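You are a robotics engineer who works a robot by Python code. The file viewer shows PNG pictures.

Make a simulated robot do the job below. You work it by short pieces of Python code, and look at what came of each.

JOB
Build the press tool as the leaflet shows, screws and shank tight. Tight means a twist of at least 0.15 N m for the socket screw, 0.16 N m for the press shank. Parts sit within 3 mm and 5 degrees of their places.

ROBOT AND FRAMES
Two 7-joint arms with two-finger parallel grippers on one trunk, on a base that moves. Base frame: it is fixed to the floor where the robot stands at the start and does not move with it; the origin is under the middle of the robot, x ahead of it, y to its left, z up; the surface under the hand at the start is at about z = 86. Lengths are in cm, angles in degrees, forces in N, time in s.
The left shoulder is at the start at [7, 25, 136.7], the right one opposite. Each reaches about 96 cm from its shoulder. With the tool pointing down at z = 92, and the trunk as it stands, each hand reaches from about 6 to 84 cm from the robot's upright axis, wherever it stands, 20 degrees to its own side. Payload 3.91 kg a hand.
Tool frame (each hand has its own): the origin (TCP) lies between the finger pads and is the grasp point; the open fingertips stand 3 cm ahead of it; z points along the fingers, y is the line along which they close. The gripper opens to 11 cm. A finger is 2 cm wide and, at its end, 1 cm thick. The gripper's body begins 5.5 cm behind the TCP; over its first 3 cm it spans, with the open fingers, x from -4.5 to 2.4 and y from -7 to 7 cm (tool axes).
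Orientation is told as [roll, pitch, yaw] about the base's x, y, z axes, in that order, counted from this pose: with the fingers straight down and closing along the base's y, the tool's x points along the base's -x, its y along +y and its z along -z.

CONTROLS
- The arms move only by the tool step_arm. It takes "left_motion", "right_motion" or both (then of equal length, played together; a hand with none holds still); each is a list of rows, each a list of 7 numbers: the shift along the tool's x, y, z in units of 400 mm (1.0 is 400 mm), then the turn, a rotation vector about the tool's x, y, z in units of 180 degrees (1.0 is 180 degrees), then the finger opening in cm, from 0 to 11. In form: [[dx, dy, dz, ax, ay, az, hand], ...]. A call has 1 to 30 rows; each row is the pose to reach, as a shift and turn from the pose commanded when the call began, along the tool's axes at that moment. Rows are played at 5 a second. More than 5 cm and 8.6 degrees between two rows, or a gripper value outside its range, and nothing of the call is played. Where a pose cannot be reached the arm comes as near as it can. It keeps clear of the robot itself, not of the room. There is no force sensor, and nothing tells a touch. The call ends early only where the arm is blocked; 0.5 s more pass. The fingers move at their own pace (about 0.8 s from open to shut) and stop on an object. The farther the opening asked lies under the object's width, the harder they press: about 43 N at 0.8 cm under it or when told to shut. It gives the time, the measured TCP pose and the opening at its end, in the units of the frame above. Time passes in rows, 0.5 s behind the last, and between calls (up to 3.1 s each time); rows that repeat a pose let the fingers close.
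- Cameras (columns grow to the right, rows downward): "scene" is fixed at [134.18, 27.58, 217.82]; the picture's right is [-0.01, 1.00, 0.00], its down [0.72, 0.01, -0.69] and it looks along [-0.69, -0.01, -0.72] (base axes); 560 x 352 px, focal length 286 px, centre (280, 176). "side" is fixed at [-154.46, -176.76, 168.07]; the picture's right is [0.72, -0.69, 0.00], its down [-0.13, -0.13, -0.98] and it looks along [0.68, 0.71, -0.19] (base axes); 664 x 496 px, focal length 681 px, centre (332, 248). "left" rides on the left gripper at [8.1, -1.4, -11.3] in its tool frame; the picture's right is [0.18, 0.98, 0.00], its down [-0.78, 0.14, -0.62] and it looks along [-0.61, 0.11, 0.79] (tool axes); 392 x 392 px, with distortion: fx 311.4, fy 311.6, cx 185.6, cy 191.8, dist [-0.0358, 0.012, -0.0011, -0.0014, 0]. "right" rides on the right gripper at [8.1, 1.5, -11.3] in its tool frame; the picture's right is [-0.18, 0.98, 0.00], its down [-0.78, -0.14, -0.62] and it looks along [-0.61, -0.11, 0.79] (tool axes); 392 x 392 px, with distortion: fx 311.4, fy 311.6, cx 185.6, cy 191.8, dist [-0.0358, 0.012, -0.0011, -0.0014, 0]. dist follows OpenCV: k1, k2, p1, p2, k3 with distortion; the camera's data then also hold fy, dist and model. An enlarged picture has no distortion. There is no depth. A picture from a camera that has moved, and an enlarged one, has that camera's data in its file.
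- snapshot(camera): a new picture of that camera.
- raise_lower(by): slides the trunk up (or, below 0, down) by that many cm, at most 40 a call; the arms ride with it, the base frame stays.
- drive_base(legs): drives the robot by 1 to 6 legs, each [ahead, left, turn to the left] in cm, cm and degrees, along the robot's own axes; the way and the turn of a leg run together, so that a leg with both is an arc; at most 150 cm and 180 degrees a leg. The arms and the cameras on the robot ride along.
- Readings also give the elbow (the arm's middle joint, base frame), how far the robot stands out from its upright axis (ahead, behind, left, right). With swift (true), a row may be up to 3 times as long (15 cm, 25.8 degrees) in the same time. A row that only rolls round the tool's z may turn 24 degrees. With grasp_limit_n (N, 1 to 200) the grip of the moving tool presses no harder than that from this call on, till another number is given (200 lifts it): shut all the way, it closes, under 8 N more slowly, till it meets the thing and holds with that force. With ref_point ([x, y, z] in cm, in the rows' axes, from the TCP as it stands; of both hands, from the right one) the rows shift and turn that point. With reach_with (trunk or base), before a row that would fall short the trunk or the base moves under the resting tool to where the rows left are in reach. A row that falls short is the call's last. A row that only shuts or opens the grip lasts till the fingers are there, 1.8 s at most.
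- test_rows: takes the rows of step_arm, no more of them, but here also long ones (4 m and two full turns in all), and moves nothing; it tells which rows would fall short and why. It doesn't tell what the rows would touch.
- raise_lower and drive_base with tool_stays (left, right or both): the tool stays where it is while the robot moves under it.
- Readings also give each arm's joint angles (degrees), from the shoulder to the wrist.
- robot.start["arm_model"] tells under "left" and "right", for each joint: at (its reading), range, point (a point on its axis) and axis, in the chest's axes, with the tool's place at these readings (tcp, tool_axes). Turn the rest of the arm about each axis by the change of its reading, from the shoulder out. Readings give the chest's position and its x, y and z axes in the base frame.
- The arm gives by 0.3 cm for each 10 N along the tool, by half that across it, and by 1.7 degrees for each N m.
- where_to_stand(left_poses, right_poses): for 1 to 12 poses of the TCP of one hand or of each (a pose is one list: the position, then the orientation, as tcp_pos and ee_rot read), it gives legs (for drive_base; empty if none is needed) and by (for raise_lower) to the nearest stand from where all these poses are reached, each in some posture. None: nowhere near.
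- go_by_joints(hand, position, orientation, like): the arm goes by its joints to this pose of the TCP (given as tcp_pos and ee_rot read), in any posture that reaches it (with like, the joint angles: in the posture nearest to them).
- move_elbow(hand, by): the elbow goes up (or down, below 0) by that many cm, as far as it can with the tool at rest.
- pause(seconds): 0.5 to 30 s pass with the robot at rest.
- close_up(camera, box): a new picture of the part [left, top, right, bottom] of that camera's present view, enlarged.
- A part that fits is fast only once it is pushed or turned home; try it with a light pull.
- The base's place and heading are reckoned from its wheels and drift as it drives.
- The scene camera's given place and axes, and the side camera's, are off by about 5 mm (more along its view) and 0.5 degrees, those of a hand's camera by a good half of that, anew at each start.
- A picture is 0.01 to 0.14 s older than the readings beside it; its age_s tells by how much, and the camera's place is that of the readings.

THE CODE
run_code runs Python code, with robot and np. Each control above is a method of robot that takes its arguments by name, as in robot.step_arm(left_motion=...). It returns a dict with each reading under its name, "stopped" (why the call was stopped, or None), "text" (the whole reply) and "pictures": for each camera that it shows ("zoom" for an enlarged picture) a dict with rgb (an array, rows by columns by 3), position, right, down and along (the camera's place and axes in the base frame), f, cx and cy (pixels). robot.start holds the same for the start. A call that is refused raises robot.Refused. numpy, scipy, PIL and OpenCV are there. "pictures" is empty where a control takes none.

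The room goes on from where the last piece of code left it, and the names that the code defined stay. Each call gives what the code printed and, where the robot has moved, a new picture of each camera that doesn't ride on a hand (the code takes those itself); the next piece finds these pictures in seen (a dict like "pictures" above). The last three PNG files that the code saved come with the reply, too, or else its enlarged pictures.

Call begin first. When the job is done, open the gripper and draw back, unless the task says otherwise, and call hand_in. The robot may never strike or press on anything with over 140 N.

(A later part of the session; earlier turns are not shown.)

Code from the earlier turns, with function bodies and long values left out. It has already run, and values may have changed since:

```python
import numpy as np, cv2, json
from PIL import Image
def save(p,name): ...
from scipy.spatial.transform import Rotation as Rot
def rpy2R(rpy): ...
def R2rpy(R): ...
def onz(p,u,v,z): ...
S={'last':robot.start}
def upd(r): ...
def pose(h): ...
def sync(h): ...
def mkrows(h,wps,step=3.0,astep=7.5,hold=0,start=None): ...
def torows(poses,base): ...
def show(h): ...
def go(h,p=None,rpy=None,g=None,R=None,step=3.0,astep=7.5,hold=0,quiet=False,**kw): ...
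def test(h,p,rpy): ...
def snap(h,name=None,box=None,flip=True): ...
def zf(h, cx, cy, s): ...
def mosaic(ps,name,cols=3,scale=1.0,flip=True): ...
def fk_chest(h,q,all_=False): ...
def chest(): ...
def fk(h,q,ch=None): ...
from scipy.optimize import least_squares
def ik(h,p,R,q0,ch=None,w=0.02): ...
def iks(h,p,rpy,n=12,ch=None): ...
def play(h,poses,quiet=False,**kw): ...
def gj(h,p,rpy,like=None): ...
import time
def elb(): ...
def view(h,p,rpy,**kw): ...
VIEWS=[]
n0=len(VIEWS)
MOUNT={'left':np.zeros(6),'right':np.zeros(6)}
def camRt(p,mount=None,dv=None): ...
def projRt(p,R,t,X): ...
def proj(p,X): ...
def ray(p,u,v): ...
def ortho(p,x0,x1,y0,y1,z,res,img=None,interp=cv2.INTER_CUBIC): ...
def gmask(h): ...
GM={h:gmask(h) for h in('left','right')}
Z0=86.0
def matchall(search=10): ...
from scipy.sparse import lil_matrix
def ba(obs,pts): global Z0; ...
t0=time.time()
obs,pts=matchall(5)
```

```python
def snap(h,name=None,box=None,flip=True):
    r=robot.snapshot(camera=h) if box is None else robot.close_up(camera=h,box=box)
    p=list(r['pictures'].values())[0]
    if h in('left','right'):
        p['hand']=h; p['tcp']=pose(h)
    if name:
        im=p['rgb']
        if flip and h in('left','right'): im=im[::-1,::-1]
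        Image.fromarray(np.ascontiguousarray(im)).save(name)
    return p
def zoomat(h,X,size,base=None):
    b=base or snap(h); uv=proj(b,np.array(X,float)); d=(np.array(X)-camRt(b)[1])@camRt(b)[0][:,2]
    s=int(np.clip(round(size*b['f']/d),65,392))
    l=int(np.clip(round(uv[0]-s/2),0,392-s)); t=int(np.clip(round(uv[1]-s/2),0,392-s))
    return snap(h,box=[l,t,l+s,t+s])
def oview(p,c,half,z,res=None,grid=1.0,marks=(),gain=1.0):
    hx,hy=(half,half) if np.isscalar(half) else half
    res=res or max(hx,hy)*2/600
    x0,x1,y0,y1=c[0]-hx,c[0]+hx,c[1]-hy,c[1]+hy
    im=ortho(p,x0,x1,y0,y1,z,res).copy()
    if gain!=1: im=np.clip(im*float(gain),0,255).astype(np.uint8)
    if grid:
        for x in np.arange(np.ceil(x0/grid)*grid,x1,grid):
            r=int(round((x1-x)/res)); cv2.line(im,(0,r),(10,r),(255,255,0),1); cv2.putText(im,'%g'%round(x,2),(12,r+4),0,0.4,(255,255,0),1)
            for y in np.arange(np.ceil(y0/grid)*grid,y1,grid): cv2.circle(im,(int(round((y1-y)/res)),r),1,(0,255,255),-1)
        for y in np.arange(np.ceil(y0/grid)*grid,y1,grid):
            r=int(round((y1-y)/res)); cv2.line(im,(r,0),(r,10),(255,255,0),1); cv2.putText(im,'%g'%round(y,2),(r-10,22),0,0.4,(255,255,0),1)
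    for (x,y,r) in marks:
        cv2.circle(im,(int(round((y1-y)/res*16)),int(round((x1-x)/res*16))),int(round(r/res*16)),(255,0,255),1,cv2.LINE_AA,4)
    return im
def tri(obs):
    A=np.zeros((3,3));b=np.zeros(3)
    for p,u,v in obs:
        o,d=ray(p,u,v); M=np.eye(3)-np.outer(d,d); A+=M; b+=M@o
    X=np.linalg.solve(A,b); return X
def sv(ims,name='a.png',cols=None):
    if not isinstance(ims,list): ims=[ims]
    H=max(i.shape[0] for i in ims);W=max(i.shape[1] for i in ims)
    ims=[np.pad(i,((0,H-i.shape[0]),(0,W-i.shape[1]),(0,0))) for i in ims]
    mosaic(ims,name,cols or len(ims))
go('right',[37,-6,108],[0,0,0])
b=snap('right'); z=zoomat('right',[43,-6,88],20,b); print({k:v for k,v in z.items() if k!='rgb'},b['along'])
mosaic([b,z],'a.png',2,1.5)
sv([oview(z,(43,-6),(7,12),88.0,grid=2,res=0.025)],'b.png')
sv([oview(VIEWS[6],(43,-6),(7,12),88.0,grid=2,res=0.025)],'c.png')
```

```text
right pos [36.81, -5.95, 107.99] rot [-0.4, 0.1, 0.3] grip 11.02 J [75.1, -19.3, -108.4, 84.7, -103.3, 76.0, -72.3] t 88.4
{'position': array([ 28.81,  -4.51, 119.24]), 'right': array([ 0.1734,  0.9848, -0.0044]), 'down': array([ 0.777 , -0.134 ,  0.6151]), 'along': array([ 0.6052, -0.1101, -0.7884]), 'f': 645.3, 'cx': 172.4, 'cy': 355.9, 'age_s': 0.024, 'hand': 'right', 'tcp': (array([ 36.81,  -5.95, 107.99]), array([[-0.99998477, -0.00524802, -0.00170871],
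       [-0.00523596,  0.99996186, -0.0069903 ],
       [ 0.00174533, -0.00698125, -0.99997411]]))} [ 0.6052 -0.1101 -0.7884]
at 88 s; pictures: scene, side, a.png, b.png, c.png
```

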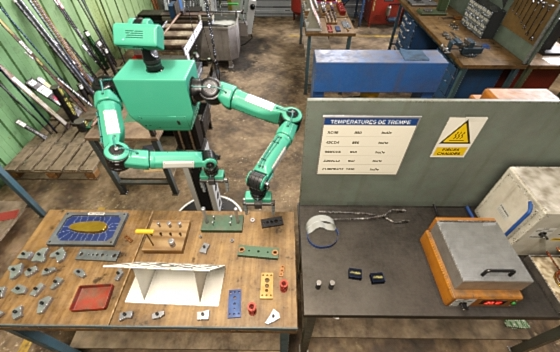

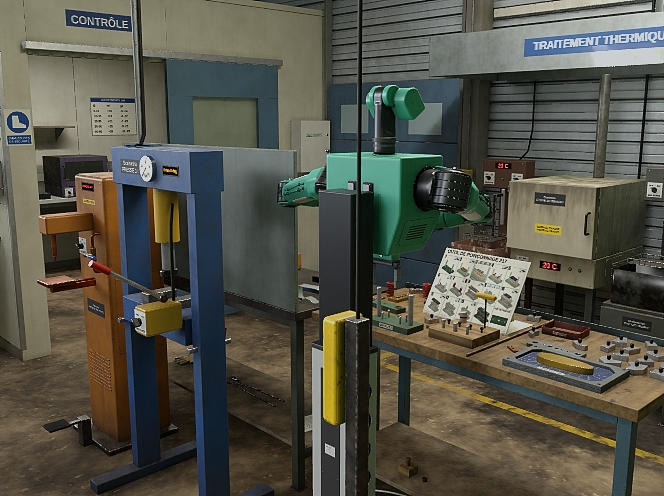

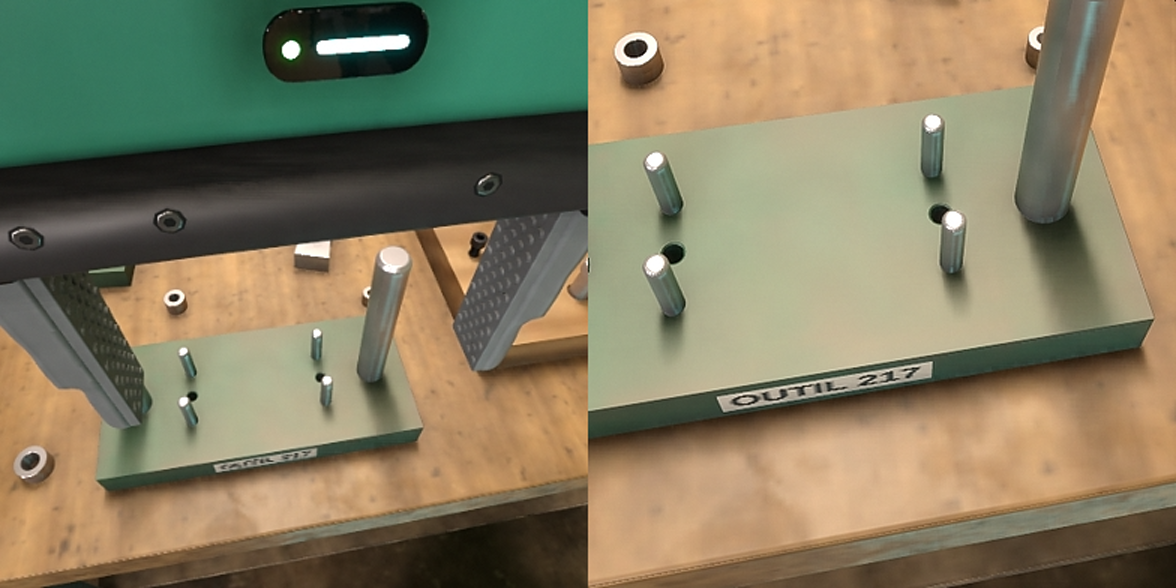

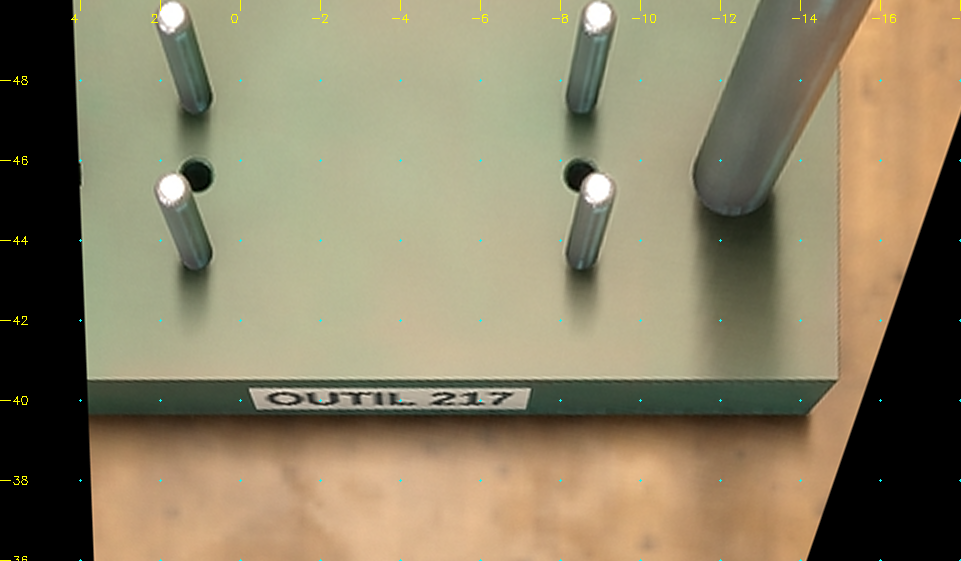

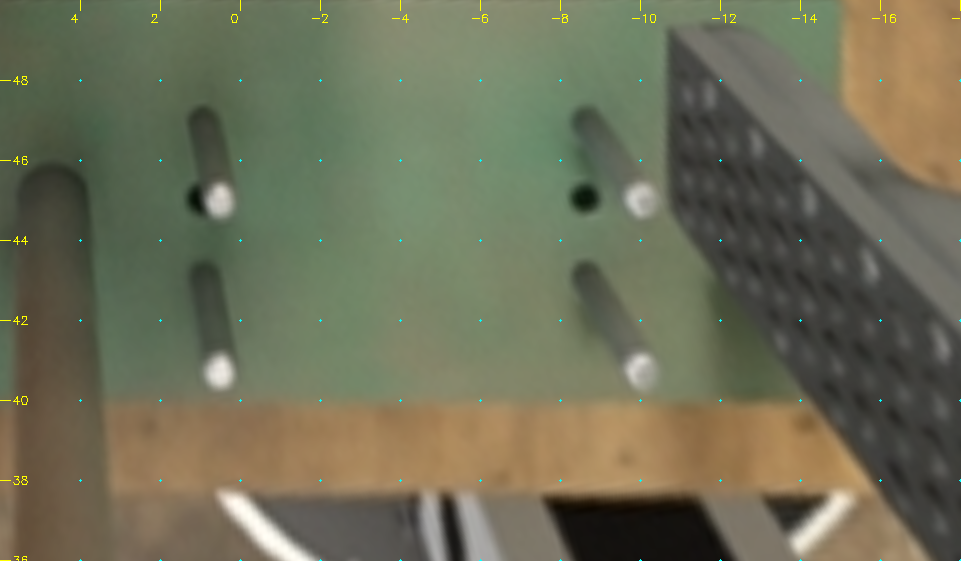

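```python
def zoomoff(b,z):
    yy,xx=np.mgrid[0:392,0:392].astype(np.float32)
    c=np.stack([(xx-z['cx'])/z['f'],(yy-z['cy'])/z.get('fy',z['f']),np.ones_like(xx)],-1)
    uv=projRt(b,np.eye(3),np.zeros(3),c).astype(np.float32)
    g=lambda im: cv2.cvtColor(im,cv2.COLOR_RGB2GRAY).astype(np.float32)
    w=cv2.remap(g(b['rgb']),uv[...,0],uv[...,1],cv2.INTER_CUBIC); k=z['f']/b['f']
    zz=cv2.GaussianBlur(g(z['rgb']),(0,0),k*0.6)
    M=np.eye(2,3,dtype=np.float32); cc,M=cv2.findTransformECC(zz,w,M,cv2.MOTION_AFFINE,(3,100,1e-6))
    return k,cc,(M@[196,196,1]-196).round(2),M[:,:2].round(4).ravel()
for X,s in(([45,-8,89],7),([45,0,89],7),([45,-6,89],14)):
    z=zoomat('right',X,s,b); print('right',zoomoff(b,z))
bl=snap('left')
for X,s in(([62,15,88],7),([62,20,88],7),([62,15,88],14)):
    z=zoomat('left',X,s,bl); print('left',zoomoff(bl,z))
```

```text
right (6.012524084778421, 0.9631098722194846, array([-1.47, -1.63]), array([ 1.006 , -0.0024, -0.0125,  0.9966], dtype=float32))
right (5.869942196531793, 0.962493858582356, array([-1.64,  0.13]), array([ 0.9971, -0.0015, -0.0294,  1.0019], dtype=float32))
right (3.0205523442517666, 0.98776057698165, array([-0.94, -0.74]), array([ 9.9970e-01, -3.0000e-04, -4.0000e-04,  1.0009e+00], dtype=float32))
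left (5.972382787411689, 0.9888037439885021, array([-1.91, -2.12]), array([ 1.0003, -0.0034,  0.0016,  0.9946], dtype=float32))
left (5.980089916506102, 0.9888927647162775, array([-1.42, -1.94]), array([ 1.0035, -0.0152,  0.0012,  0.9906], dtype=float32))
left (3.3699421965317926, 0.9882886065329782, array([-1.1 , -1.03]), array([1.000e+00, 6.000e-04, 1.000e-03, 9.962e-01], dtype=float32))
at 88 s; pictures: 146_zoom.png, 147_zoom.png, 148_zoom.png
```

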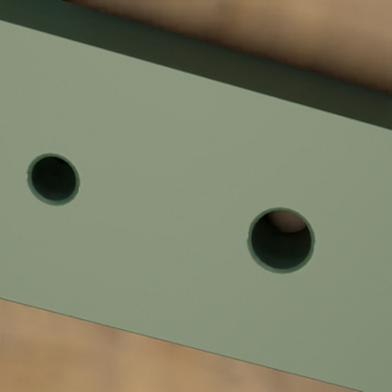

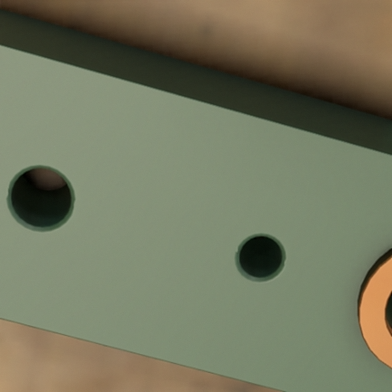

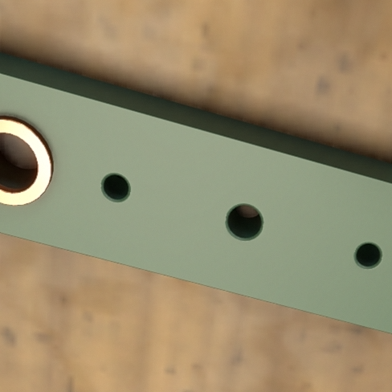

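```python
def snap(h,name=None,box=None,flip=True):
    r=robot.snapshot(camera=h) if box is None else robot.close_up(camera=h,box=box)
    p=list(r['pictures'].values())[0]
    if h in('left','right'):
        p['hand']=h; p['tcp']=pose(h)
        if box is not None:
            k=p['f']/311.4; p['cx']+=0.41*(k-1); p['cy']+=0.41*(k-1)
    if name:
        im=p['rgb']
        if flip and h in('left','right'): im=im[::-1,::-1]
        Image.fromarray(np.ascontiguousarray(im)).save(name)
    return p
def circfit(p,c,r,z,w=0.12,pol=0,arc=None,gray=None):
    # fit a horizontal circle in the plane z; pol=+1: brighter outside
    c=np.array(c[:2],float); g=cv2.cvtColor(p['rgb'],cv2.COLOR_RGB2GRAY).astype(np.float32) if gray is None else gray
    g=cv2.GaussianBlur(np.sqrt(g),(0,0),0.8)
    th=np.radians(np.arange(0,360,5) if arc is None else np.arange(arc[0],arc[1],4)); U=np.stack([np.cos(th),np.sin(th)],1)
    for it,ww in enumerate((w,w*0.6,w*0.4)):
        ts=np.linspace(-ww,ww,41); P=c+U[:,None,:]*(r+ts)[None,:,None]
        uv=proj(p,np.concatenate([P,np.full(P.shape[:2]+(1,),z)],-1)).astype(np.float32)
        s=cv2.remap(g,uv[...,0],uv[...,1],cv2.INTER_CUBIC); d=np.gradient(cv2.GaussianBlur(s,(5,1),1.0),axis=1)
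        d=np.abs(d) if pol==0 else d*pol
        k=d[:,1:-1].argmax(1)+1; E=P[np.arange(len(k)),k]; wt=np.sqrt(np.clip(d[np.arange(len(k)),k],1e-6,None)); wt=np.clip(wt/np.median(wt),0,1)
        s_=least_squares(lambda x:(np.linalg.norm(E-x[:2],axis=1)-x[2])*wt,[*c,r],loss='cauchy',f_scale=0.012)
        c,r=s_.x[:2],s_.x[2]
    return np.array([*c,r,np.median(np.abs(s_.fun))])
def tricirc(ps,fits,z):
    X=tri([(p,*proj(p,[f[0],f[1],z])) for p,f in zip(ps,fits)])
    rs=[f[2]*(camRt(p)[1][2]-X[2])/(camRt(p)[1][2]-z) for p,f in zip(ps,fits)]
    return X,np.mean(rs)
go('right',[44,-30,116],[0,0,0])
r=upd(robot.raise_lower(by=-14,tool_stays='both')); print(r['text']); sync('left'); sync('right')
print(test('left',[72,20,104],[0,0,0]))
```

```text
right pos [44.0, -30.01, 115.92] rot [-0.4, 0.1, 0.3] grip 11.02 J [87.3, 17.0, -106.3, 116.7, -100.3, 76.2, -79.0] t 91.3
clock: 94.0
left_tcp_pos: [55.77, 18.25, 114.19]
left_ee_rot: [-0.2, 0.2, 0.4]
left_grip_width: 10.99
left_joint angles: [62.6, 74.2, -55.9, 102.6, 84.6, -98.8, 26.2]
left_elbow: [21.63, 32.06, 127.84]
right_tcp_pos: [44.04, -30.24, 115.97]
right_ee_rot: [-0.4, 0.1, 0.3]
right_grip_width: 11.02
right_joint angles: [99.6, 18.8, -94.9, 119.4, -83.1, 84.2, -80.5]
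right_elbow: [48.19, -66.81, 138.87]
trunk travel left (down, up): [-76.1, 17.9]
robot x, y, heading: [3.32, -30.9, -0.3]
stands out: [58.1, 29.0, 70.8, 42.2]
chest position: [3.48, -30.48, 132.51]
chest axes: [[1.0, -0.0015, -0.0036], [0.0015, 1.0, -0.0017], [0.0036, 0.0017, 1.0]]
every row is in reach
at 94 s; pictures: scene, side
```

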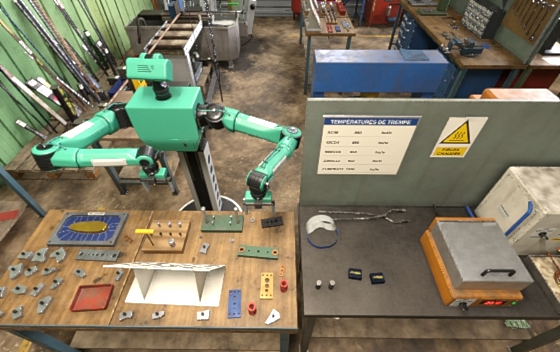

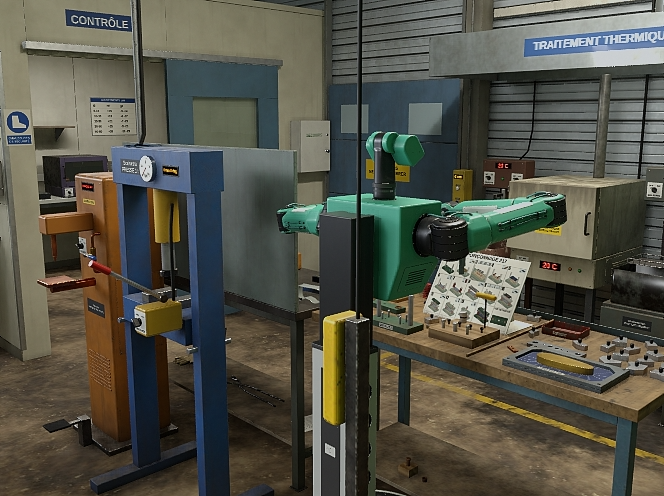

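```python
go('left',[74,21,104],[0,0,0]); print(elb())
b1=snap('left'); g1=zoomat('left',[80,22,87],14,b1)
go('left',[76,14,106],[0,0,0]); print(elb())
b2=snap('left')
mosaic([b1,g1,b2],'a.png',3,1.2)
sv([oview(b1,(82,20),(12,12),87.0,grid=2,res=0.04),oview(b2,(86,14),(12,12),87.0,grid=2,res=0.04)],'b.png')
```

```text
left pos [73.95, 20.9, 103.83] rot [0.0, -0.1, -0.1] grip 10.99 J [67.0, 47.4, -59.7, 57.3, 70.1, -92.0, 5.4] t 96.0
(array([ 36.55,  22.43, 122.54]), 16.9)
left pos [76.09, 13.95, 105.89] rot [0.1, -0.2, -0.1] grip 10.99 J [69.6, 42.4, -61.0, 59.6, 69.3, -94.4, 12.4] t 97.0
(array([ 39.09,  19.92, 122.71]), 20.0)
at 97 s; pictures: scene, side, a.png, b.png
```

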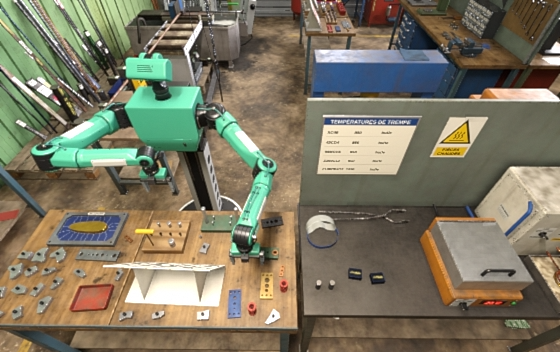

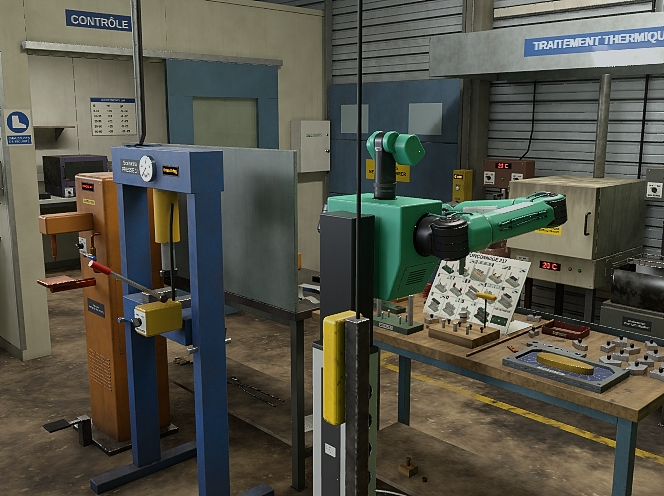

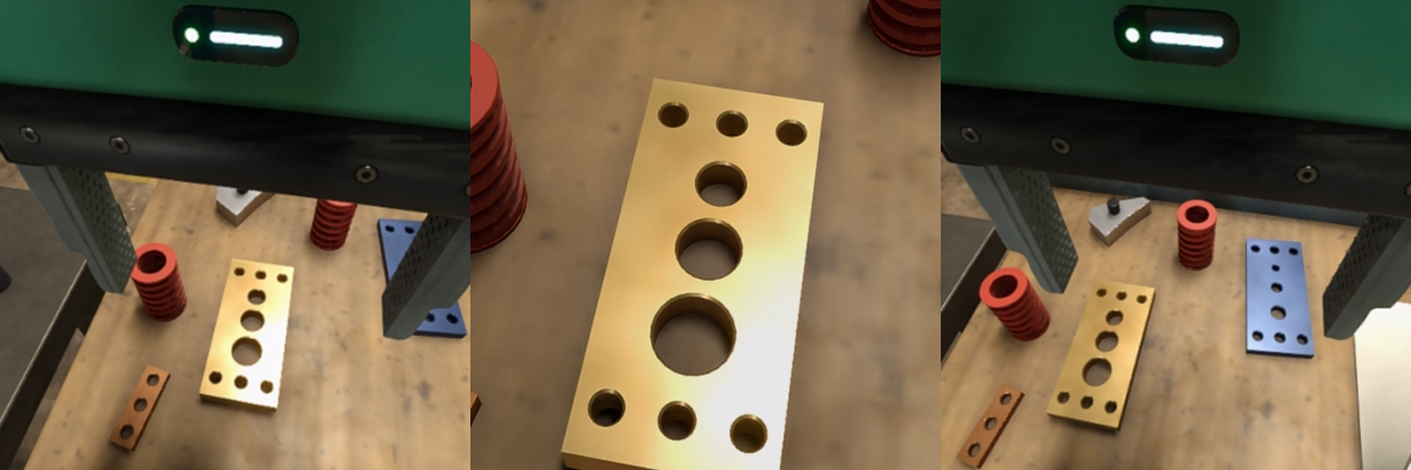

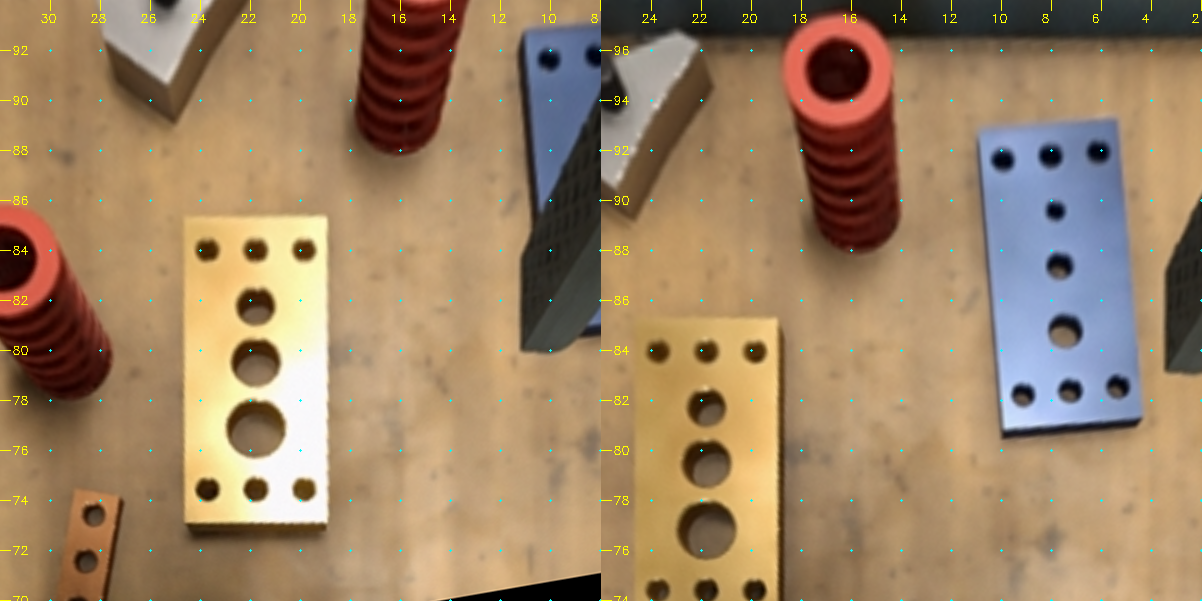

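```python
CAMT={'left':np.array([8.1,-1.4,-11.3]),'right':np.array([8.1,1.5,-11.3])}
def lookpose(h,campos,target,ang=20):
    # tool pose that puts target `ang` degrees from the tool's z (towards -x), in the tool's xz plane
    d=np.array(target,float)-np.array(campos,float); yaw=np.degrees(np.arctan2(d[1],d[0])); el=np.degrees(np.arctan2(np.hypot(d[0],d[1]),-d[2]))
    rpy=[0,-(el-ang),yaw]; R=rpy2R(rpy); return np.array(campos)-R@CAMT[h],rpy
go('left',[52,6,108],[0,0,0],g=5.0); print(elb())
p,rpy=lookpose('right',[40,-42,116],[50,6,115]); print(p,rpy); print(test('right',p,rpy))
p,rpy=lookpose('right',[30,-42,118],[50,6,113]); print(p,rpy); print(test('right',p,rpy))
p,rpy=lookpose('right',[46,-46,118],[48,6,113]); print(p,rpy); print(test('right',p,rpy))
for q in iks('right',p,rpy): print(q.round(0))
```

```text
left pos [52.08, 5.9, 107.84] rot [0.1, -0.2, -0.1] grip 5.03 J [55.1, 67.8, -57.9, 117.2, 78.1, -94.9, 45.2] t 99.3
(array([ 24.38,  30.67, 124.18]), 10.6)
[ 44.21420584 -29.12640236 119.47288827] [0, np.float64(-68.83159019372177), np.float64(78.23171106797936)]
every row is in reach
[ 36.64847145 -29.94366851 120.44799884] [0, np.float64(-64.50767544287257), np.float64(67.38013505195957)]
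right hand would fall short: row 1 (row 1: joint 4 at its end (1 is at the shoulder); short by 3.8 cm and 39.0 degrees; the last pose is in reach with the trunk moved by 15.0 cm; with reach_with the robot looks for a place from which the rows are in reach)
[ 48.02488184 -32.38190771 120.4489622 ] [0, np.float64(-64.5117085260845), np.float64(87.7974018382342)]
every row is in reach
[ 109.   46. -119.  126.  -28.   11.  115.]
[ -57.  143.   43.  126. -133.  -14. -135.]
[ 50.  42. -50. 126.  91. -53. -20.]
at 99 s; pictures: scene, side
```

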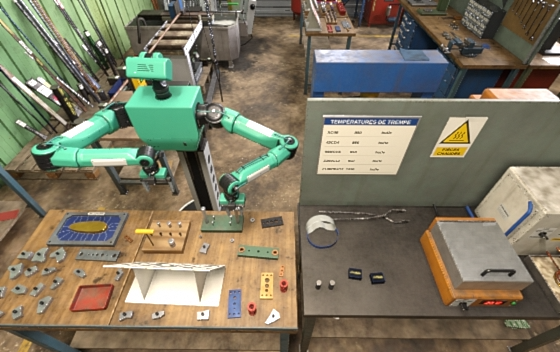

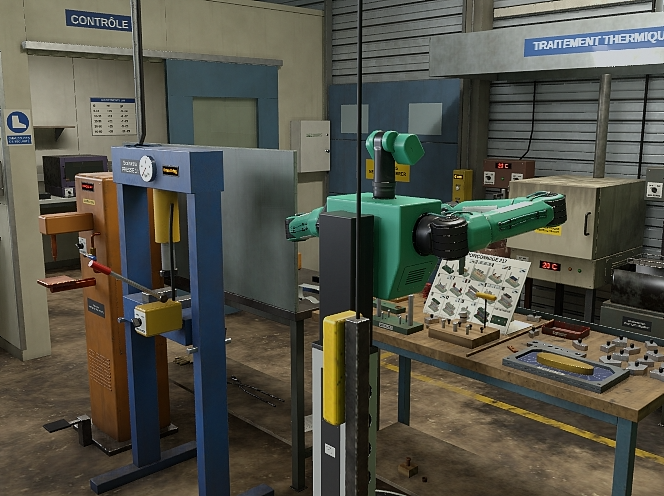

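```python
p,rpy=lookpose('right',[44,-44,118],[50,6,113])
go('right',p,rpy)
b=snap('right'); z=zoomat('right',[50,6,114],24,b)
go('left',rpy=[0,0,-90])
b2=snap('right'); z2=zoomat('right',[52,6,114],24,b2)
mosaic([z,z2],'a.png',2,1.7); print(S['last']['text'])
```

```text
right pos [47.19, -30.64, 120.53] rot [-0.6, -64.8, 83.7] grip 11.02 J [108.2, 43.6, -117.6, 130.7, -97.4, 5.6, -172.2] t 103.0
left pos [51.92, 5.9, 107.9] rot [0.1, -0.1, -90.5] grip 5.03 J [57.5, 68.5, -60.3, 117.2, 79.3, -94.0, -45.1] t 105.8
clock: 105.8
left_tcp_pos: [51.92, 5.9, 107.9]
left_ee_rot: [0.1, -0.1, -90.5]
left_grip_width: 5.03
left_joint angles: [57.5, 68.5, -60.3, 117.2, 79.3, -94.0, -45.1]
left_elbow: [24.18, 30.96, 124.95]
right_tcp_pos: [47.11, -30.57, 120.37]
right_ee_rot: [-0.5, -64.7, 83.7]
right_grip_width: 11.02
right_joint angles: [108.1, 43.6, -117.5, 130.7, -97.6, 5.7, -172.0]
right_elbow: [39.01, -81.96, 140.93]
left joints allow a turn about the tool's z of: [120.0, -220.0]
trunk travel left (down, up): [-76.1, 17.9]
robot x, y, heading: [3.32, -30.9, -0.3]
stands out: [54.7, 29.0, 69.8, 59.3]
chest position: [3.32, -30.61, 132.46]
chest axes: [[1.0, -0.0015, -0.0033], [0.0015, 1.0, -0.0007], [0.0033, 0.0007, 1.0]]
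at 106 s; pictures: scene, side, a.png
```

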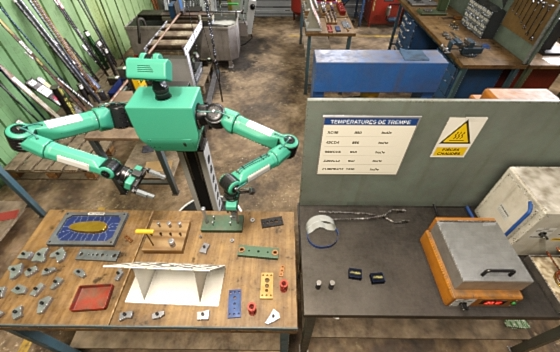

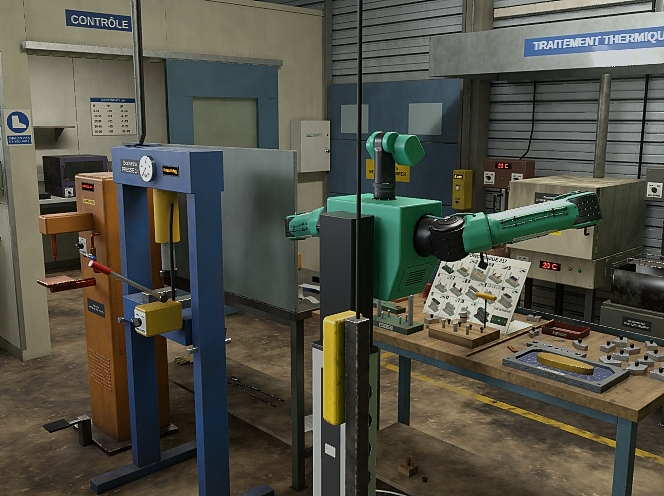

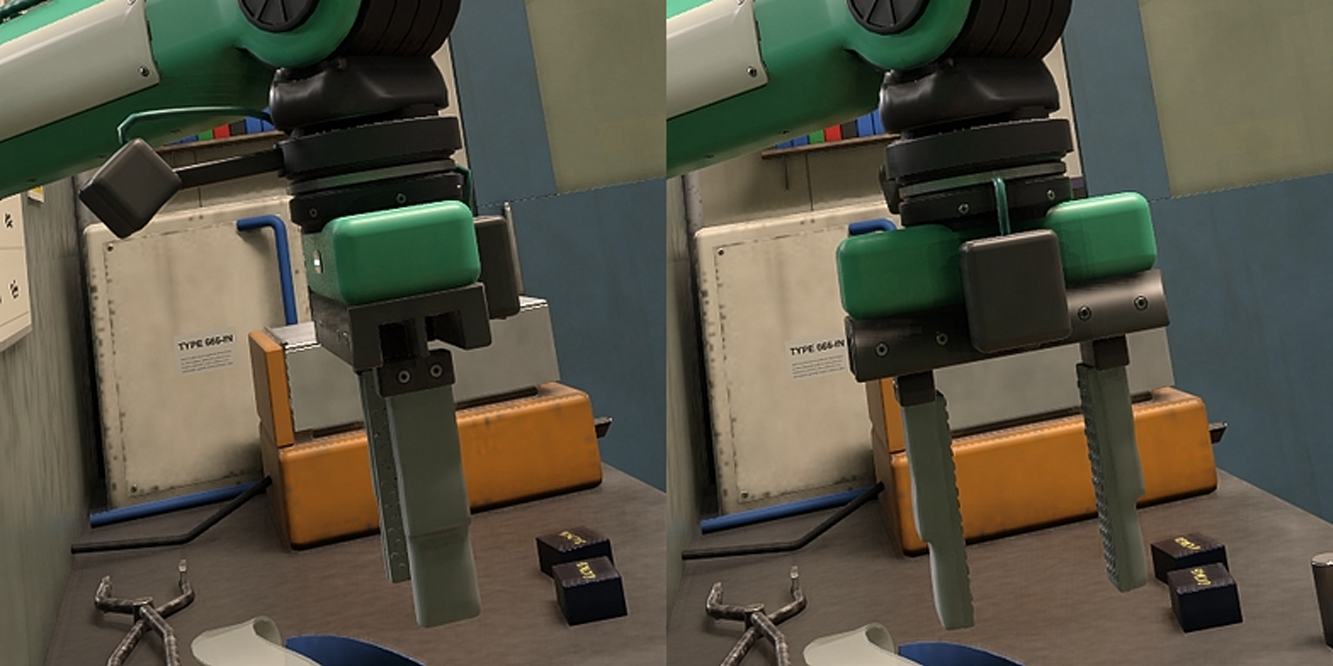

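```python
def pview(p,O,ex,ey,xr,yr,res,grid=1.0,gain=1.0,lines=()):
    # plane through O; picture right = ex, picture up = ey
    xs=np.arange(xr[0],xr[1]+1e-9,res); ys=np.arange(yr[1],yr[0]-1e-9,-res)
    X=np.array(O,float)+xs[None,:,None]*np.array(ex,float)+ys[:,None,None]*np.array(ey,float)
    uv=proj(p,X).astype(np.float32); im=cv2.remap(p['rgb'],uv[...,0],uv[...,1],cv2.INTER_CUBIC)
    if gain!=1: im=np.clip(im*float(gain),0,255).astype(np.uint8)
    if grid:
        for y in np.arange(np.ceil(yr[0]/grid)*grid,yr[1],grid):
            r=int(round((yr[1]-y)/res)); cv2.putText(im,'%g'%round(y,2),(2,r+4),0,0.4,(255,255,0),1)
            for x in np.arange(np.ceil(xr[0]/grid)*grid,xr[1],grid): cv2.circle(im,(int(round((x-xr[0])/res)),r),1,(0,255,255),-1)
        for x in np.arange(np.ceil(xr[0]/grid)*grid,xr[1],grid): cv2.putText(im,'%g'%round(x,2),(int(round((x-xr[0])/res))-6,12),0,0.4,(255,255,0),1)
    for (a,b_,c,d) in lines:
        f=lambda x,y:(int(round((x-xr[0])/res*16)),int(round((yr[1]-y)/res*16)))
        cv2.line(im,f(a,b_),f(c,d),(255,0,255),1,cv2.LINE_AA,4)
    return im
tp=pose('left')[0]
sv([pview(z,tp+[0,-1.4,0],[1,0,0],[0,0,1],(-12,6),(-4,16),0.03),pview(z2,tp+[0,-1,0],[1,0,0],[0,0,1],(-9,9),(-4,16),0.03)])
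zz=zoomat('right',tp+[0,0,-1],9,b2)
sv([pview(zz,tp+[0,-1,0],[1,0,0],[0,0,1],(-4.5,4.5),(-4,3),0.012,grid=0.5)],'b.png')
```

```text
at 106 s; pictures: a.png, b.png
```

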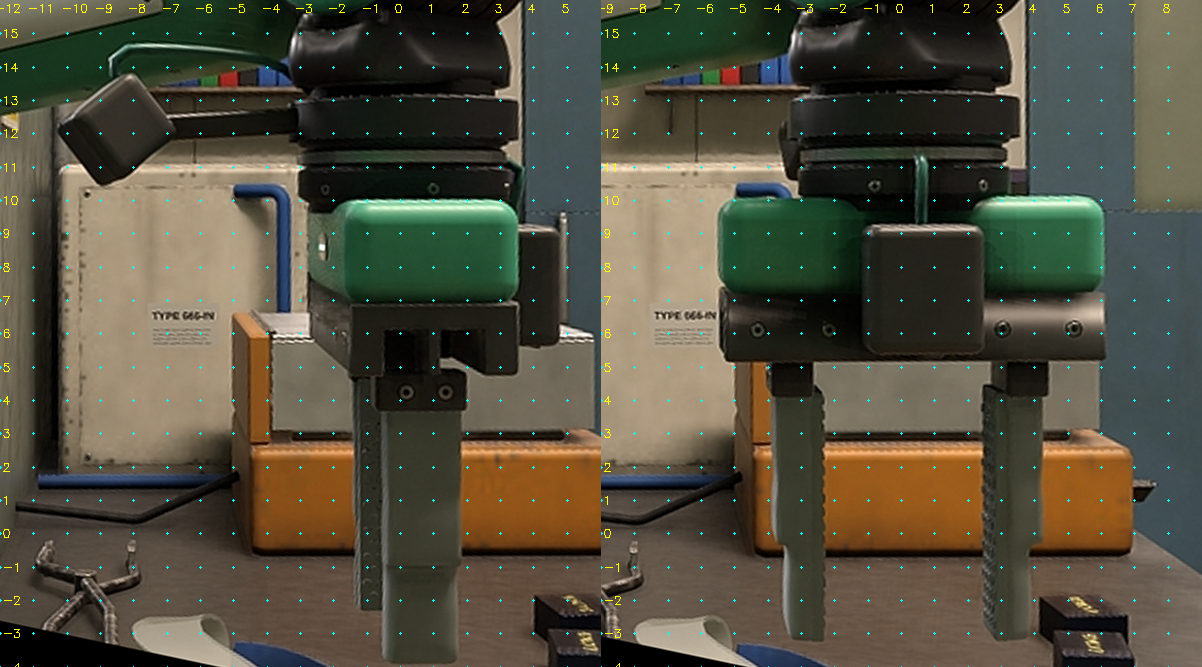

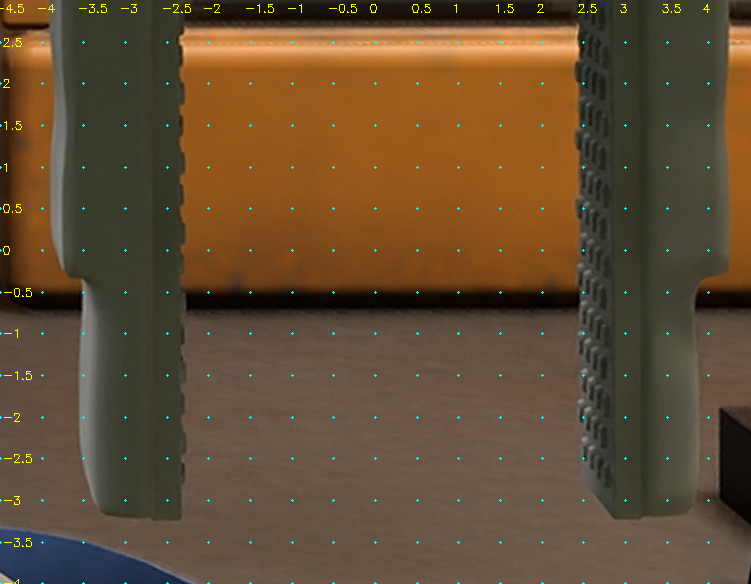

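```python
go('left',[56,12,108],[0,0,-90],g=11)
p,rpy=lookpose('right',[33,-36,106],[45,-4,92]); print(p,rpy); print(test('right',p,rpy))
go('right',p+[0,0,6],rpy); go('right',p,rpy)
ob=snap('right'); o1=zoomat('right',[45.4,-8.5,91],8,ob); o2=zoomat('right',[45.4,-12.2,97],8,ob); o3=zoomat('right',[45.4,1,91],8,ob); o4=zoomat('right',[45.4,4.7,97],8,ob)
mosaic([ob,o1,o2,o3,o4],'a.png',3,1.2)
```

```text
left pos [55.95, 11.92, 107.73] rot [0.4, 0.1, -90.4] grip 11.0 J [59.1, 69.6, -60.9, 106.9, 79.7, -92.4, -55.8] t 107.2
[ 39.25347442 -23.59607009 104.39171505] [0, np.float64(-47.72383422152461), np.float64(69.44395478041653)]
every row is in reach
right pos [39.31, -23.33, 110.45] rot [-0.3, -48.0, 69.3] grip 11.02 J [77.3, 26.5, -98.1, 137.1, -145.2, 56.0, -125.8] t 108.7
right pos [39.36, -23.37, 104.44] rot [-0.2, -48.0, 69.4] grip 11.02 J [70.1, 27.0, -102.3, 133.1, -154.1, 52.7, -127.3] t 110.0
at 110 s; pictures: scene, side, a.png
```

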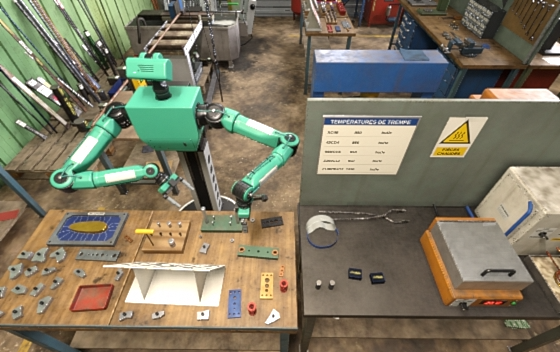

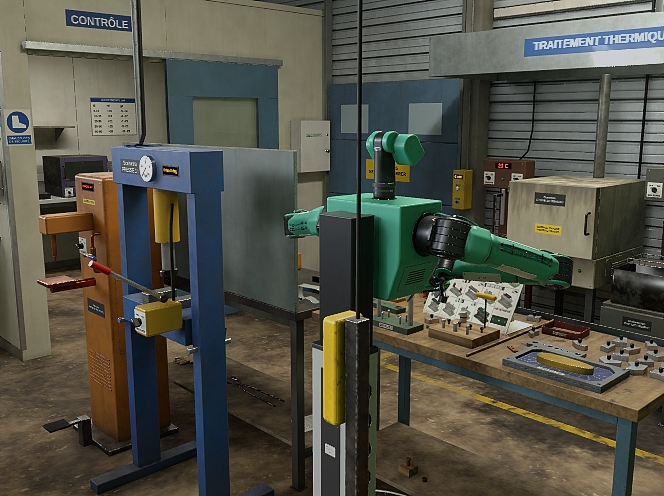

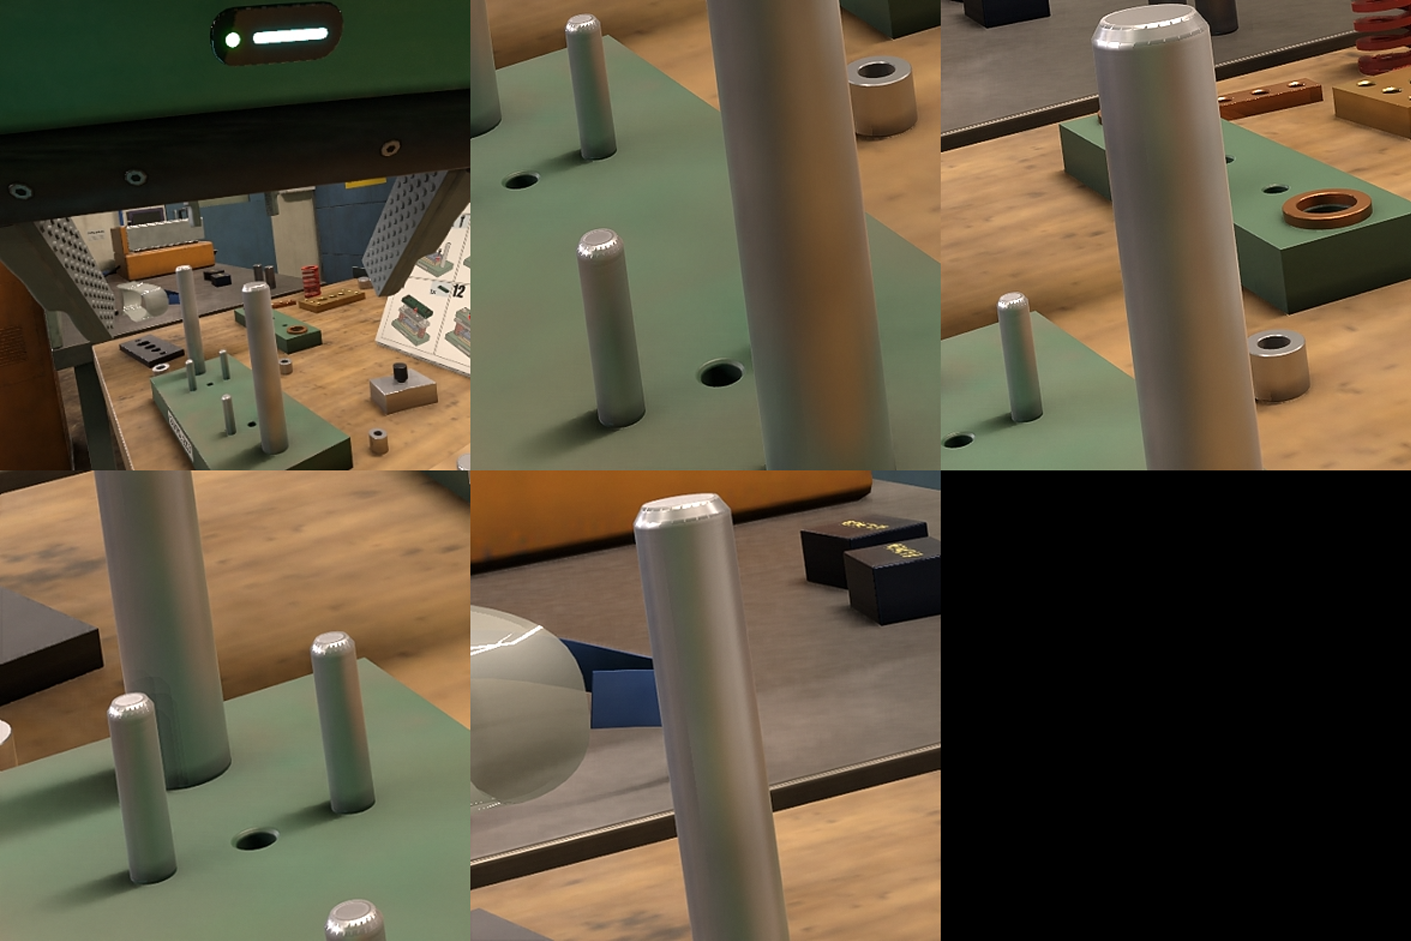

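```python
def sview(p,c,hw,zr,res=0.012,grid=0.5,gain=1.0,lines=()):
    o=camRt(p)[1]; d=np.array([c[0]-o[0],c[1]-o[1],0.]); d/=np.linalg.norm(d); ex=np.array([d[1],-d[0],0])
    return pview(p,[c[0],c[1],0],ex,[0,0,1],(-hw,hw),zr,res,grid,gain,lines)
BV=[]
def baseview():
    b=snap('left'); BV.append([zoomat('left',[45.4,1.05,90],8,b),zoomat('left',[45.4,-8.55,90],8,b)]); return b
go('left',[51,-3.7,108],[0,0,-180]); b1=baseview()
go('left',[46,-3.7,108],[0,0,-90],quiet=True)
go('left',[41,-3.7,108],[0,0,0]); b2=baseview()
print(elb())
mosaic([b1,*BV[0],b2,*BV[1]],'a.png',3,1.0)
sv([sview(o1,(43.42,-8.5),1.5,(87.5,93)),sview(o2,(45.35,-12.2),1.5,(95.5,101)),sview(o4,(45.35,4.75),1.5,(95.5,101)),sview(o3,(43.42,1.05),1.5,(87.5,93))],'b.png')
```

```text
left pos [50.96, -3.82, 107.85] rot [-0.2, 0.0, 179.6] grip 11.0 J [62.6, 57.8, -67.0, 121.9, 77.1, -97.0, -119.7] t 112.8
left pos [40.98, -3.75, 107.77] rot [-0.1, -0.2, -0.3] grip 11.0 J [49.8, 64.0, -56.9, 138.5, 75.6, -99.5, 68.1] t 118.5
(array([ 25.49,  29.6 , 121.13]), 10.9)
at 119 s; pictures: scene, side, a.png, b.png
```

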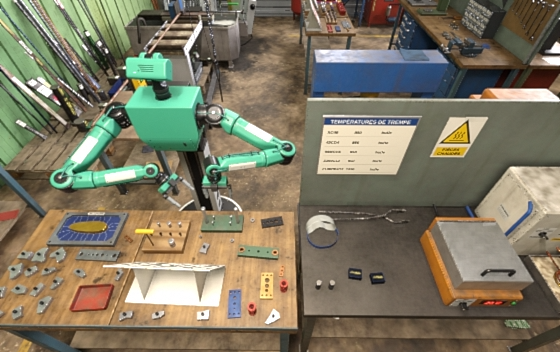

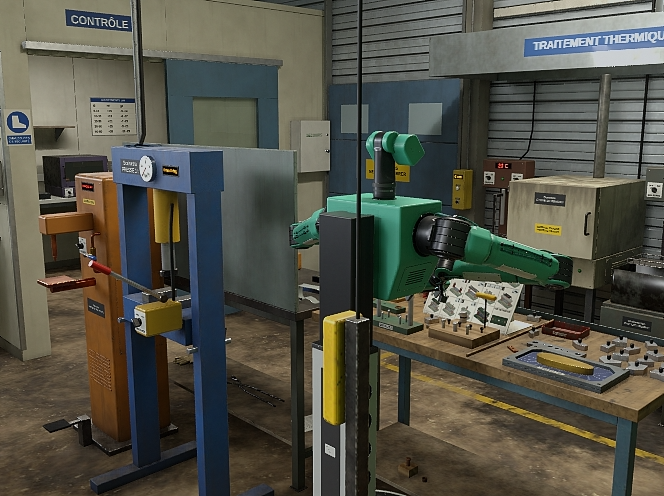

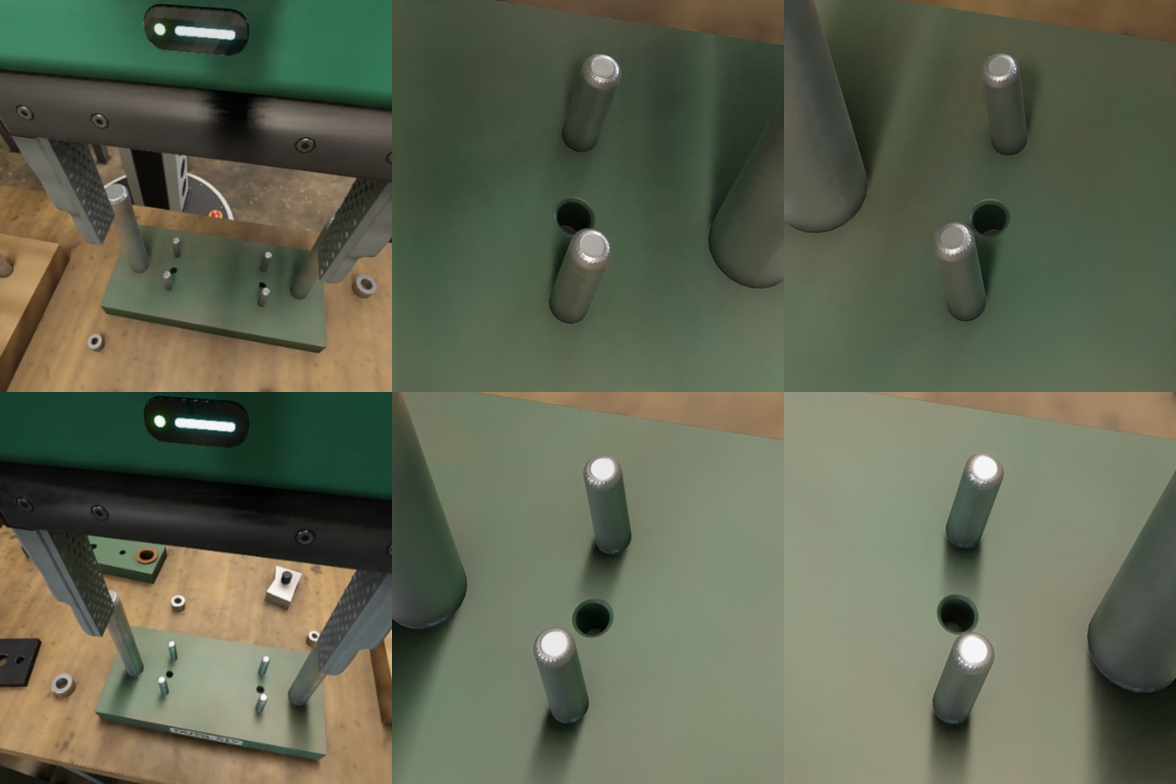

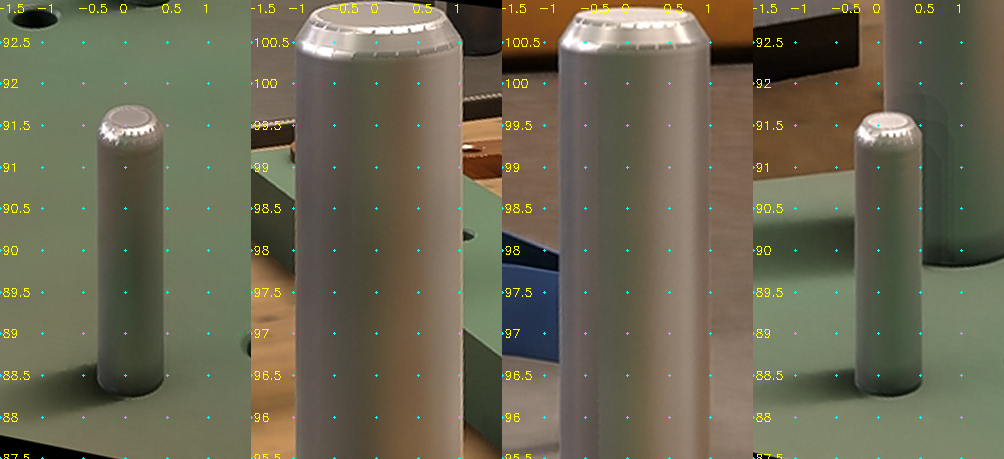

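```python
ims=[]
for si,y in enumerate((1.05,-8.5)):
    ps=[bv[si] for bv in BV]
    for x,z,r0,pol in((47.3,91.55,0.24,-1),(43.4,91.55,0.24,-1),(45.35,88.45,0.4,1)):
        fits=[circfit(p,(x,y),r0,z,w=0.15,pol=pol) for p in ps]
        X,r=tricirc(ps,fits,z); print(X.round(3),round(r,3),[f.round(3) for f in fits])
        ims+=[oview(p,(x,y),0.8,z,res=0.008,grid=0,marks=[f[:3]]) for p,f in zip(ps,fits)]
sv(ims,'a.png',6)
```

```text
[47.208  1.    91.697] 0.284 [array([4.7145e+01, 1.0210e+00, 3.2100e-01, 7.0000e-03]), array([4.7286e+01, 1.0310e+00, 2.5000e-01, 9.0000e-03])]
[43.411  1.008 91.698] 0.282 [array([4.3326e+01, 1.0330e+00, 3.1600e-01, 8.0000e-03]), array([4.3468e+01, 1.0340e+00, 2.5200e-01, 6.0000e-03])]
[45.312  1.011 88.554] 0.357 [array([4.5268e+01, 1.0090e+00, 3.5800e-01, 6.0000e-03]), array([4.5355e+01, 1.0450e+00, 3.5700e-01, 6.0000e-03])]
[47.204 -8.373 91.661] 0.275 [array([ 4.7157e+01, -8.4010e+00,  2.9300e-01,  1.2000e-02]), array([ 4.7262e+01, -8.3820e+00,  2.5900e-01,  8.0000e-03])]
[43.402 -8.354 91.694] 0.281 [array([ 4.332e+01, -8.398e+00,  2.950e-01,  1.500e-02]), array([ 4.3456e+01, -8.3580e+00,  2.7000e-01,  5.0000e-03])]
[45.304 -8.395 88.523] 0.358 [array([ 4.5272e+01, -8.4350e+00,  3.6100e-01,  5.0000e-03]), array([ 4.533e+01, -8.377e+00,  3.570e-01,  6.000e-03])]
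at 119 s; pictures: a.png
```

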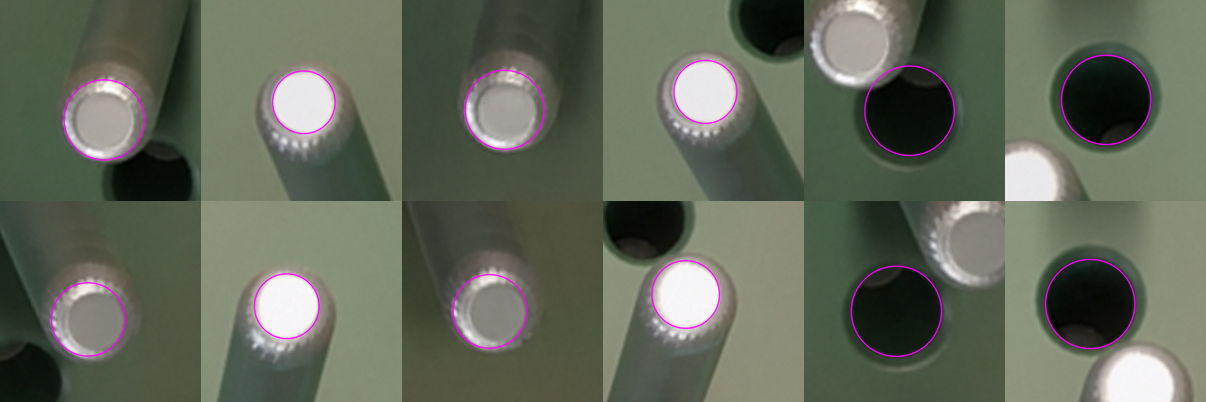

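```python
BC=np.array([45.31,-3.685]); ZB=88.55; ZT=85.95
go('left',[56,8,108],[0,0,0],quiet=True); go('left',[76,21.75,100],[0,0,0],g=7.2); print(elb())
b=snap('left'); g2=zoomat('left',[79.2,21.75,87.2],14,b)
ims=[];G=[]
for (x,y,r0) in [(84,23.65,.45),(84,21.75,.45),(84,19.85,.45),(74.45,23.65,.45),(74.45,21.75,.45),(74.45,19.85,.45),(81.75,21.75,.75),(79.5,21.75,.95),(76.85,21.75,1.15)]:
    ps=[g1,g2]; fits=[circfit(p,(x,y),r0,87.15,w=0.2,pol=1) for p in ps]; X,r=tricirc(ps,fits,87.15); G.append(fits[1]); print(X.round(2),round(r,3),[f.round(2) for f in fits])
sv([oview(g2,(79.2,21.75),(7,4),87.15,res=0.018,marks=[f[:3] for f in G]),b['rgb'][::-1,::-1]])
```

```text
left pos [76.18, 21.5, 99.86] rot [-0.2, 0.0, -0.1] grip 7.19 J [66.0, 41.8, -57.8, 46.4, 66.6, -88.4, -0.1] t 122.7
(array([ 38.64,  19.46, 120.98]), 20.3)
[83.94 23.7  87.13] 0.491 [array([8.393e+01, 2.371e+01, 4.900e-01, 1.000e-02]), array([8.392e+01, 2.369e+01, 4.900e-01, 1.000e-02])]
[83.63 21.74 87.61] 0.494 [array([8.394e+01, 2.178e+01, 5.000e-01, 1.000e-02]), array([8.392e+01, 2.176e+01, 5.000e-01, 1.000e-02])]
[83.51 19.85 87.78] 0.481 [array([8.393e+01, 1.986e+01, 4.900e-01, 1.000e-02]), array([8.391e+01, 1.983e+01, 4.900e-01, 1.000e-02])]
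[74.07 23.55 88.26] 0.473 [array([7.441e+01, 2.370e+01, 4.900e-01, 1.000e-02]), array([7.436e+01, 2.370e+01, 5.000e-01, 1.000e-02])]
[74.11 21.71 88.13] 0.491 [array([7.441e+01, 2.177e+01, 5.100e-01, 1.000e-02]), array([74.36, 21.77,  0.51,  0.  ])]
[74.12 19.86 88.09] 0.478 [array([74.41, 19.85,  0.49,  0.  ]), array([74.36, 19.84,  0.5 ,  0.  ])]
[81.19 21.71 88.03] 0.774 [array([8.170e+01, 2.177e+01, 8.000e-01, 1.000e-02]), array([8.168e+01, 2.176e+01, 8.000e-01, 1.000e-02])]
[78.79 21.68 88.53] 0.948 [array([7.947e+01, 2.178e+01, 1.000e+00, 1.000e-02]), array([7.943e+01, 2.176e+01, 1.000e+00, 1.000e-02])]
[76.41 21.71 88.22] 1.153 [array([7.683e+01, 2.178e+01, 1.200e+00, 1.000e-02]), array([7.680e+01, 2.177e+01, 1.200e+00, 1.000e-02])]
at 123 s; pictures: scene, side, a.png
```

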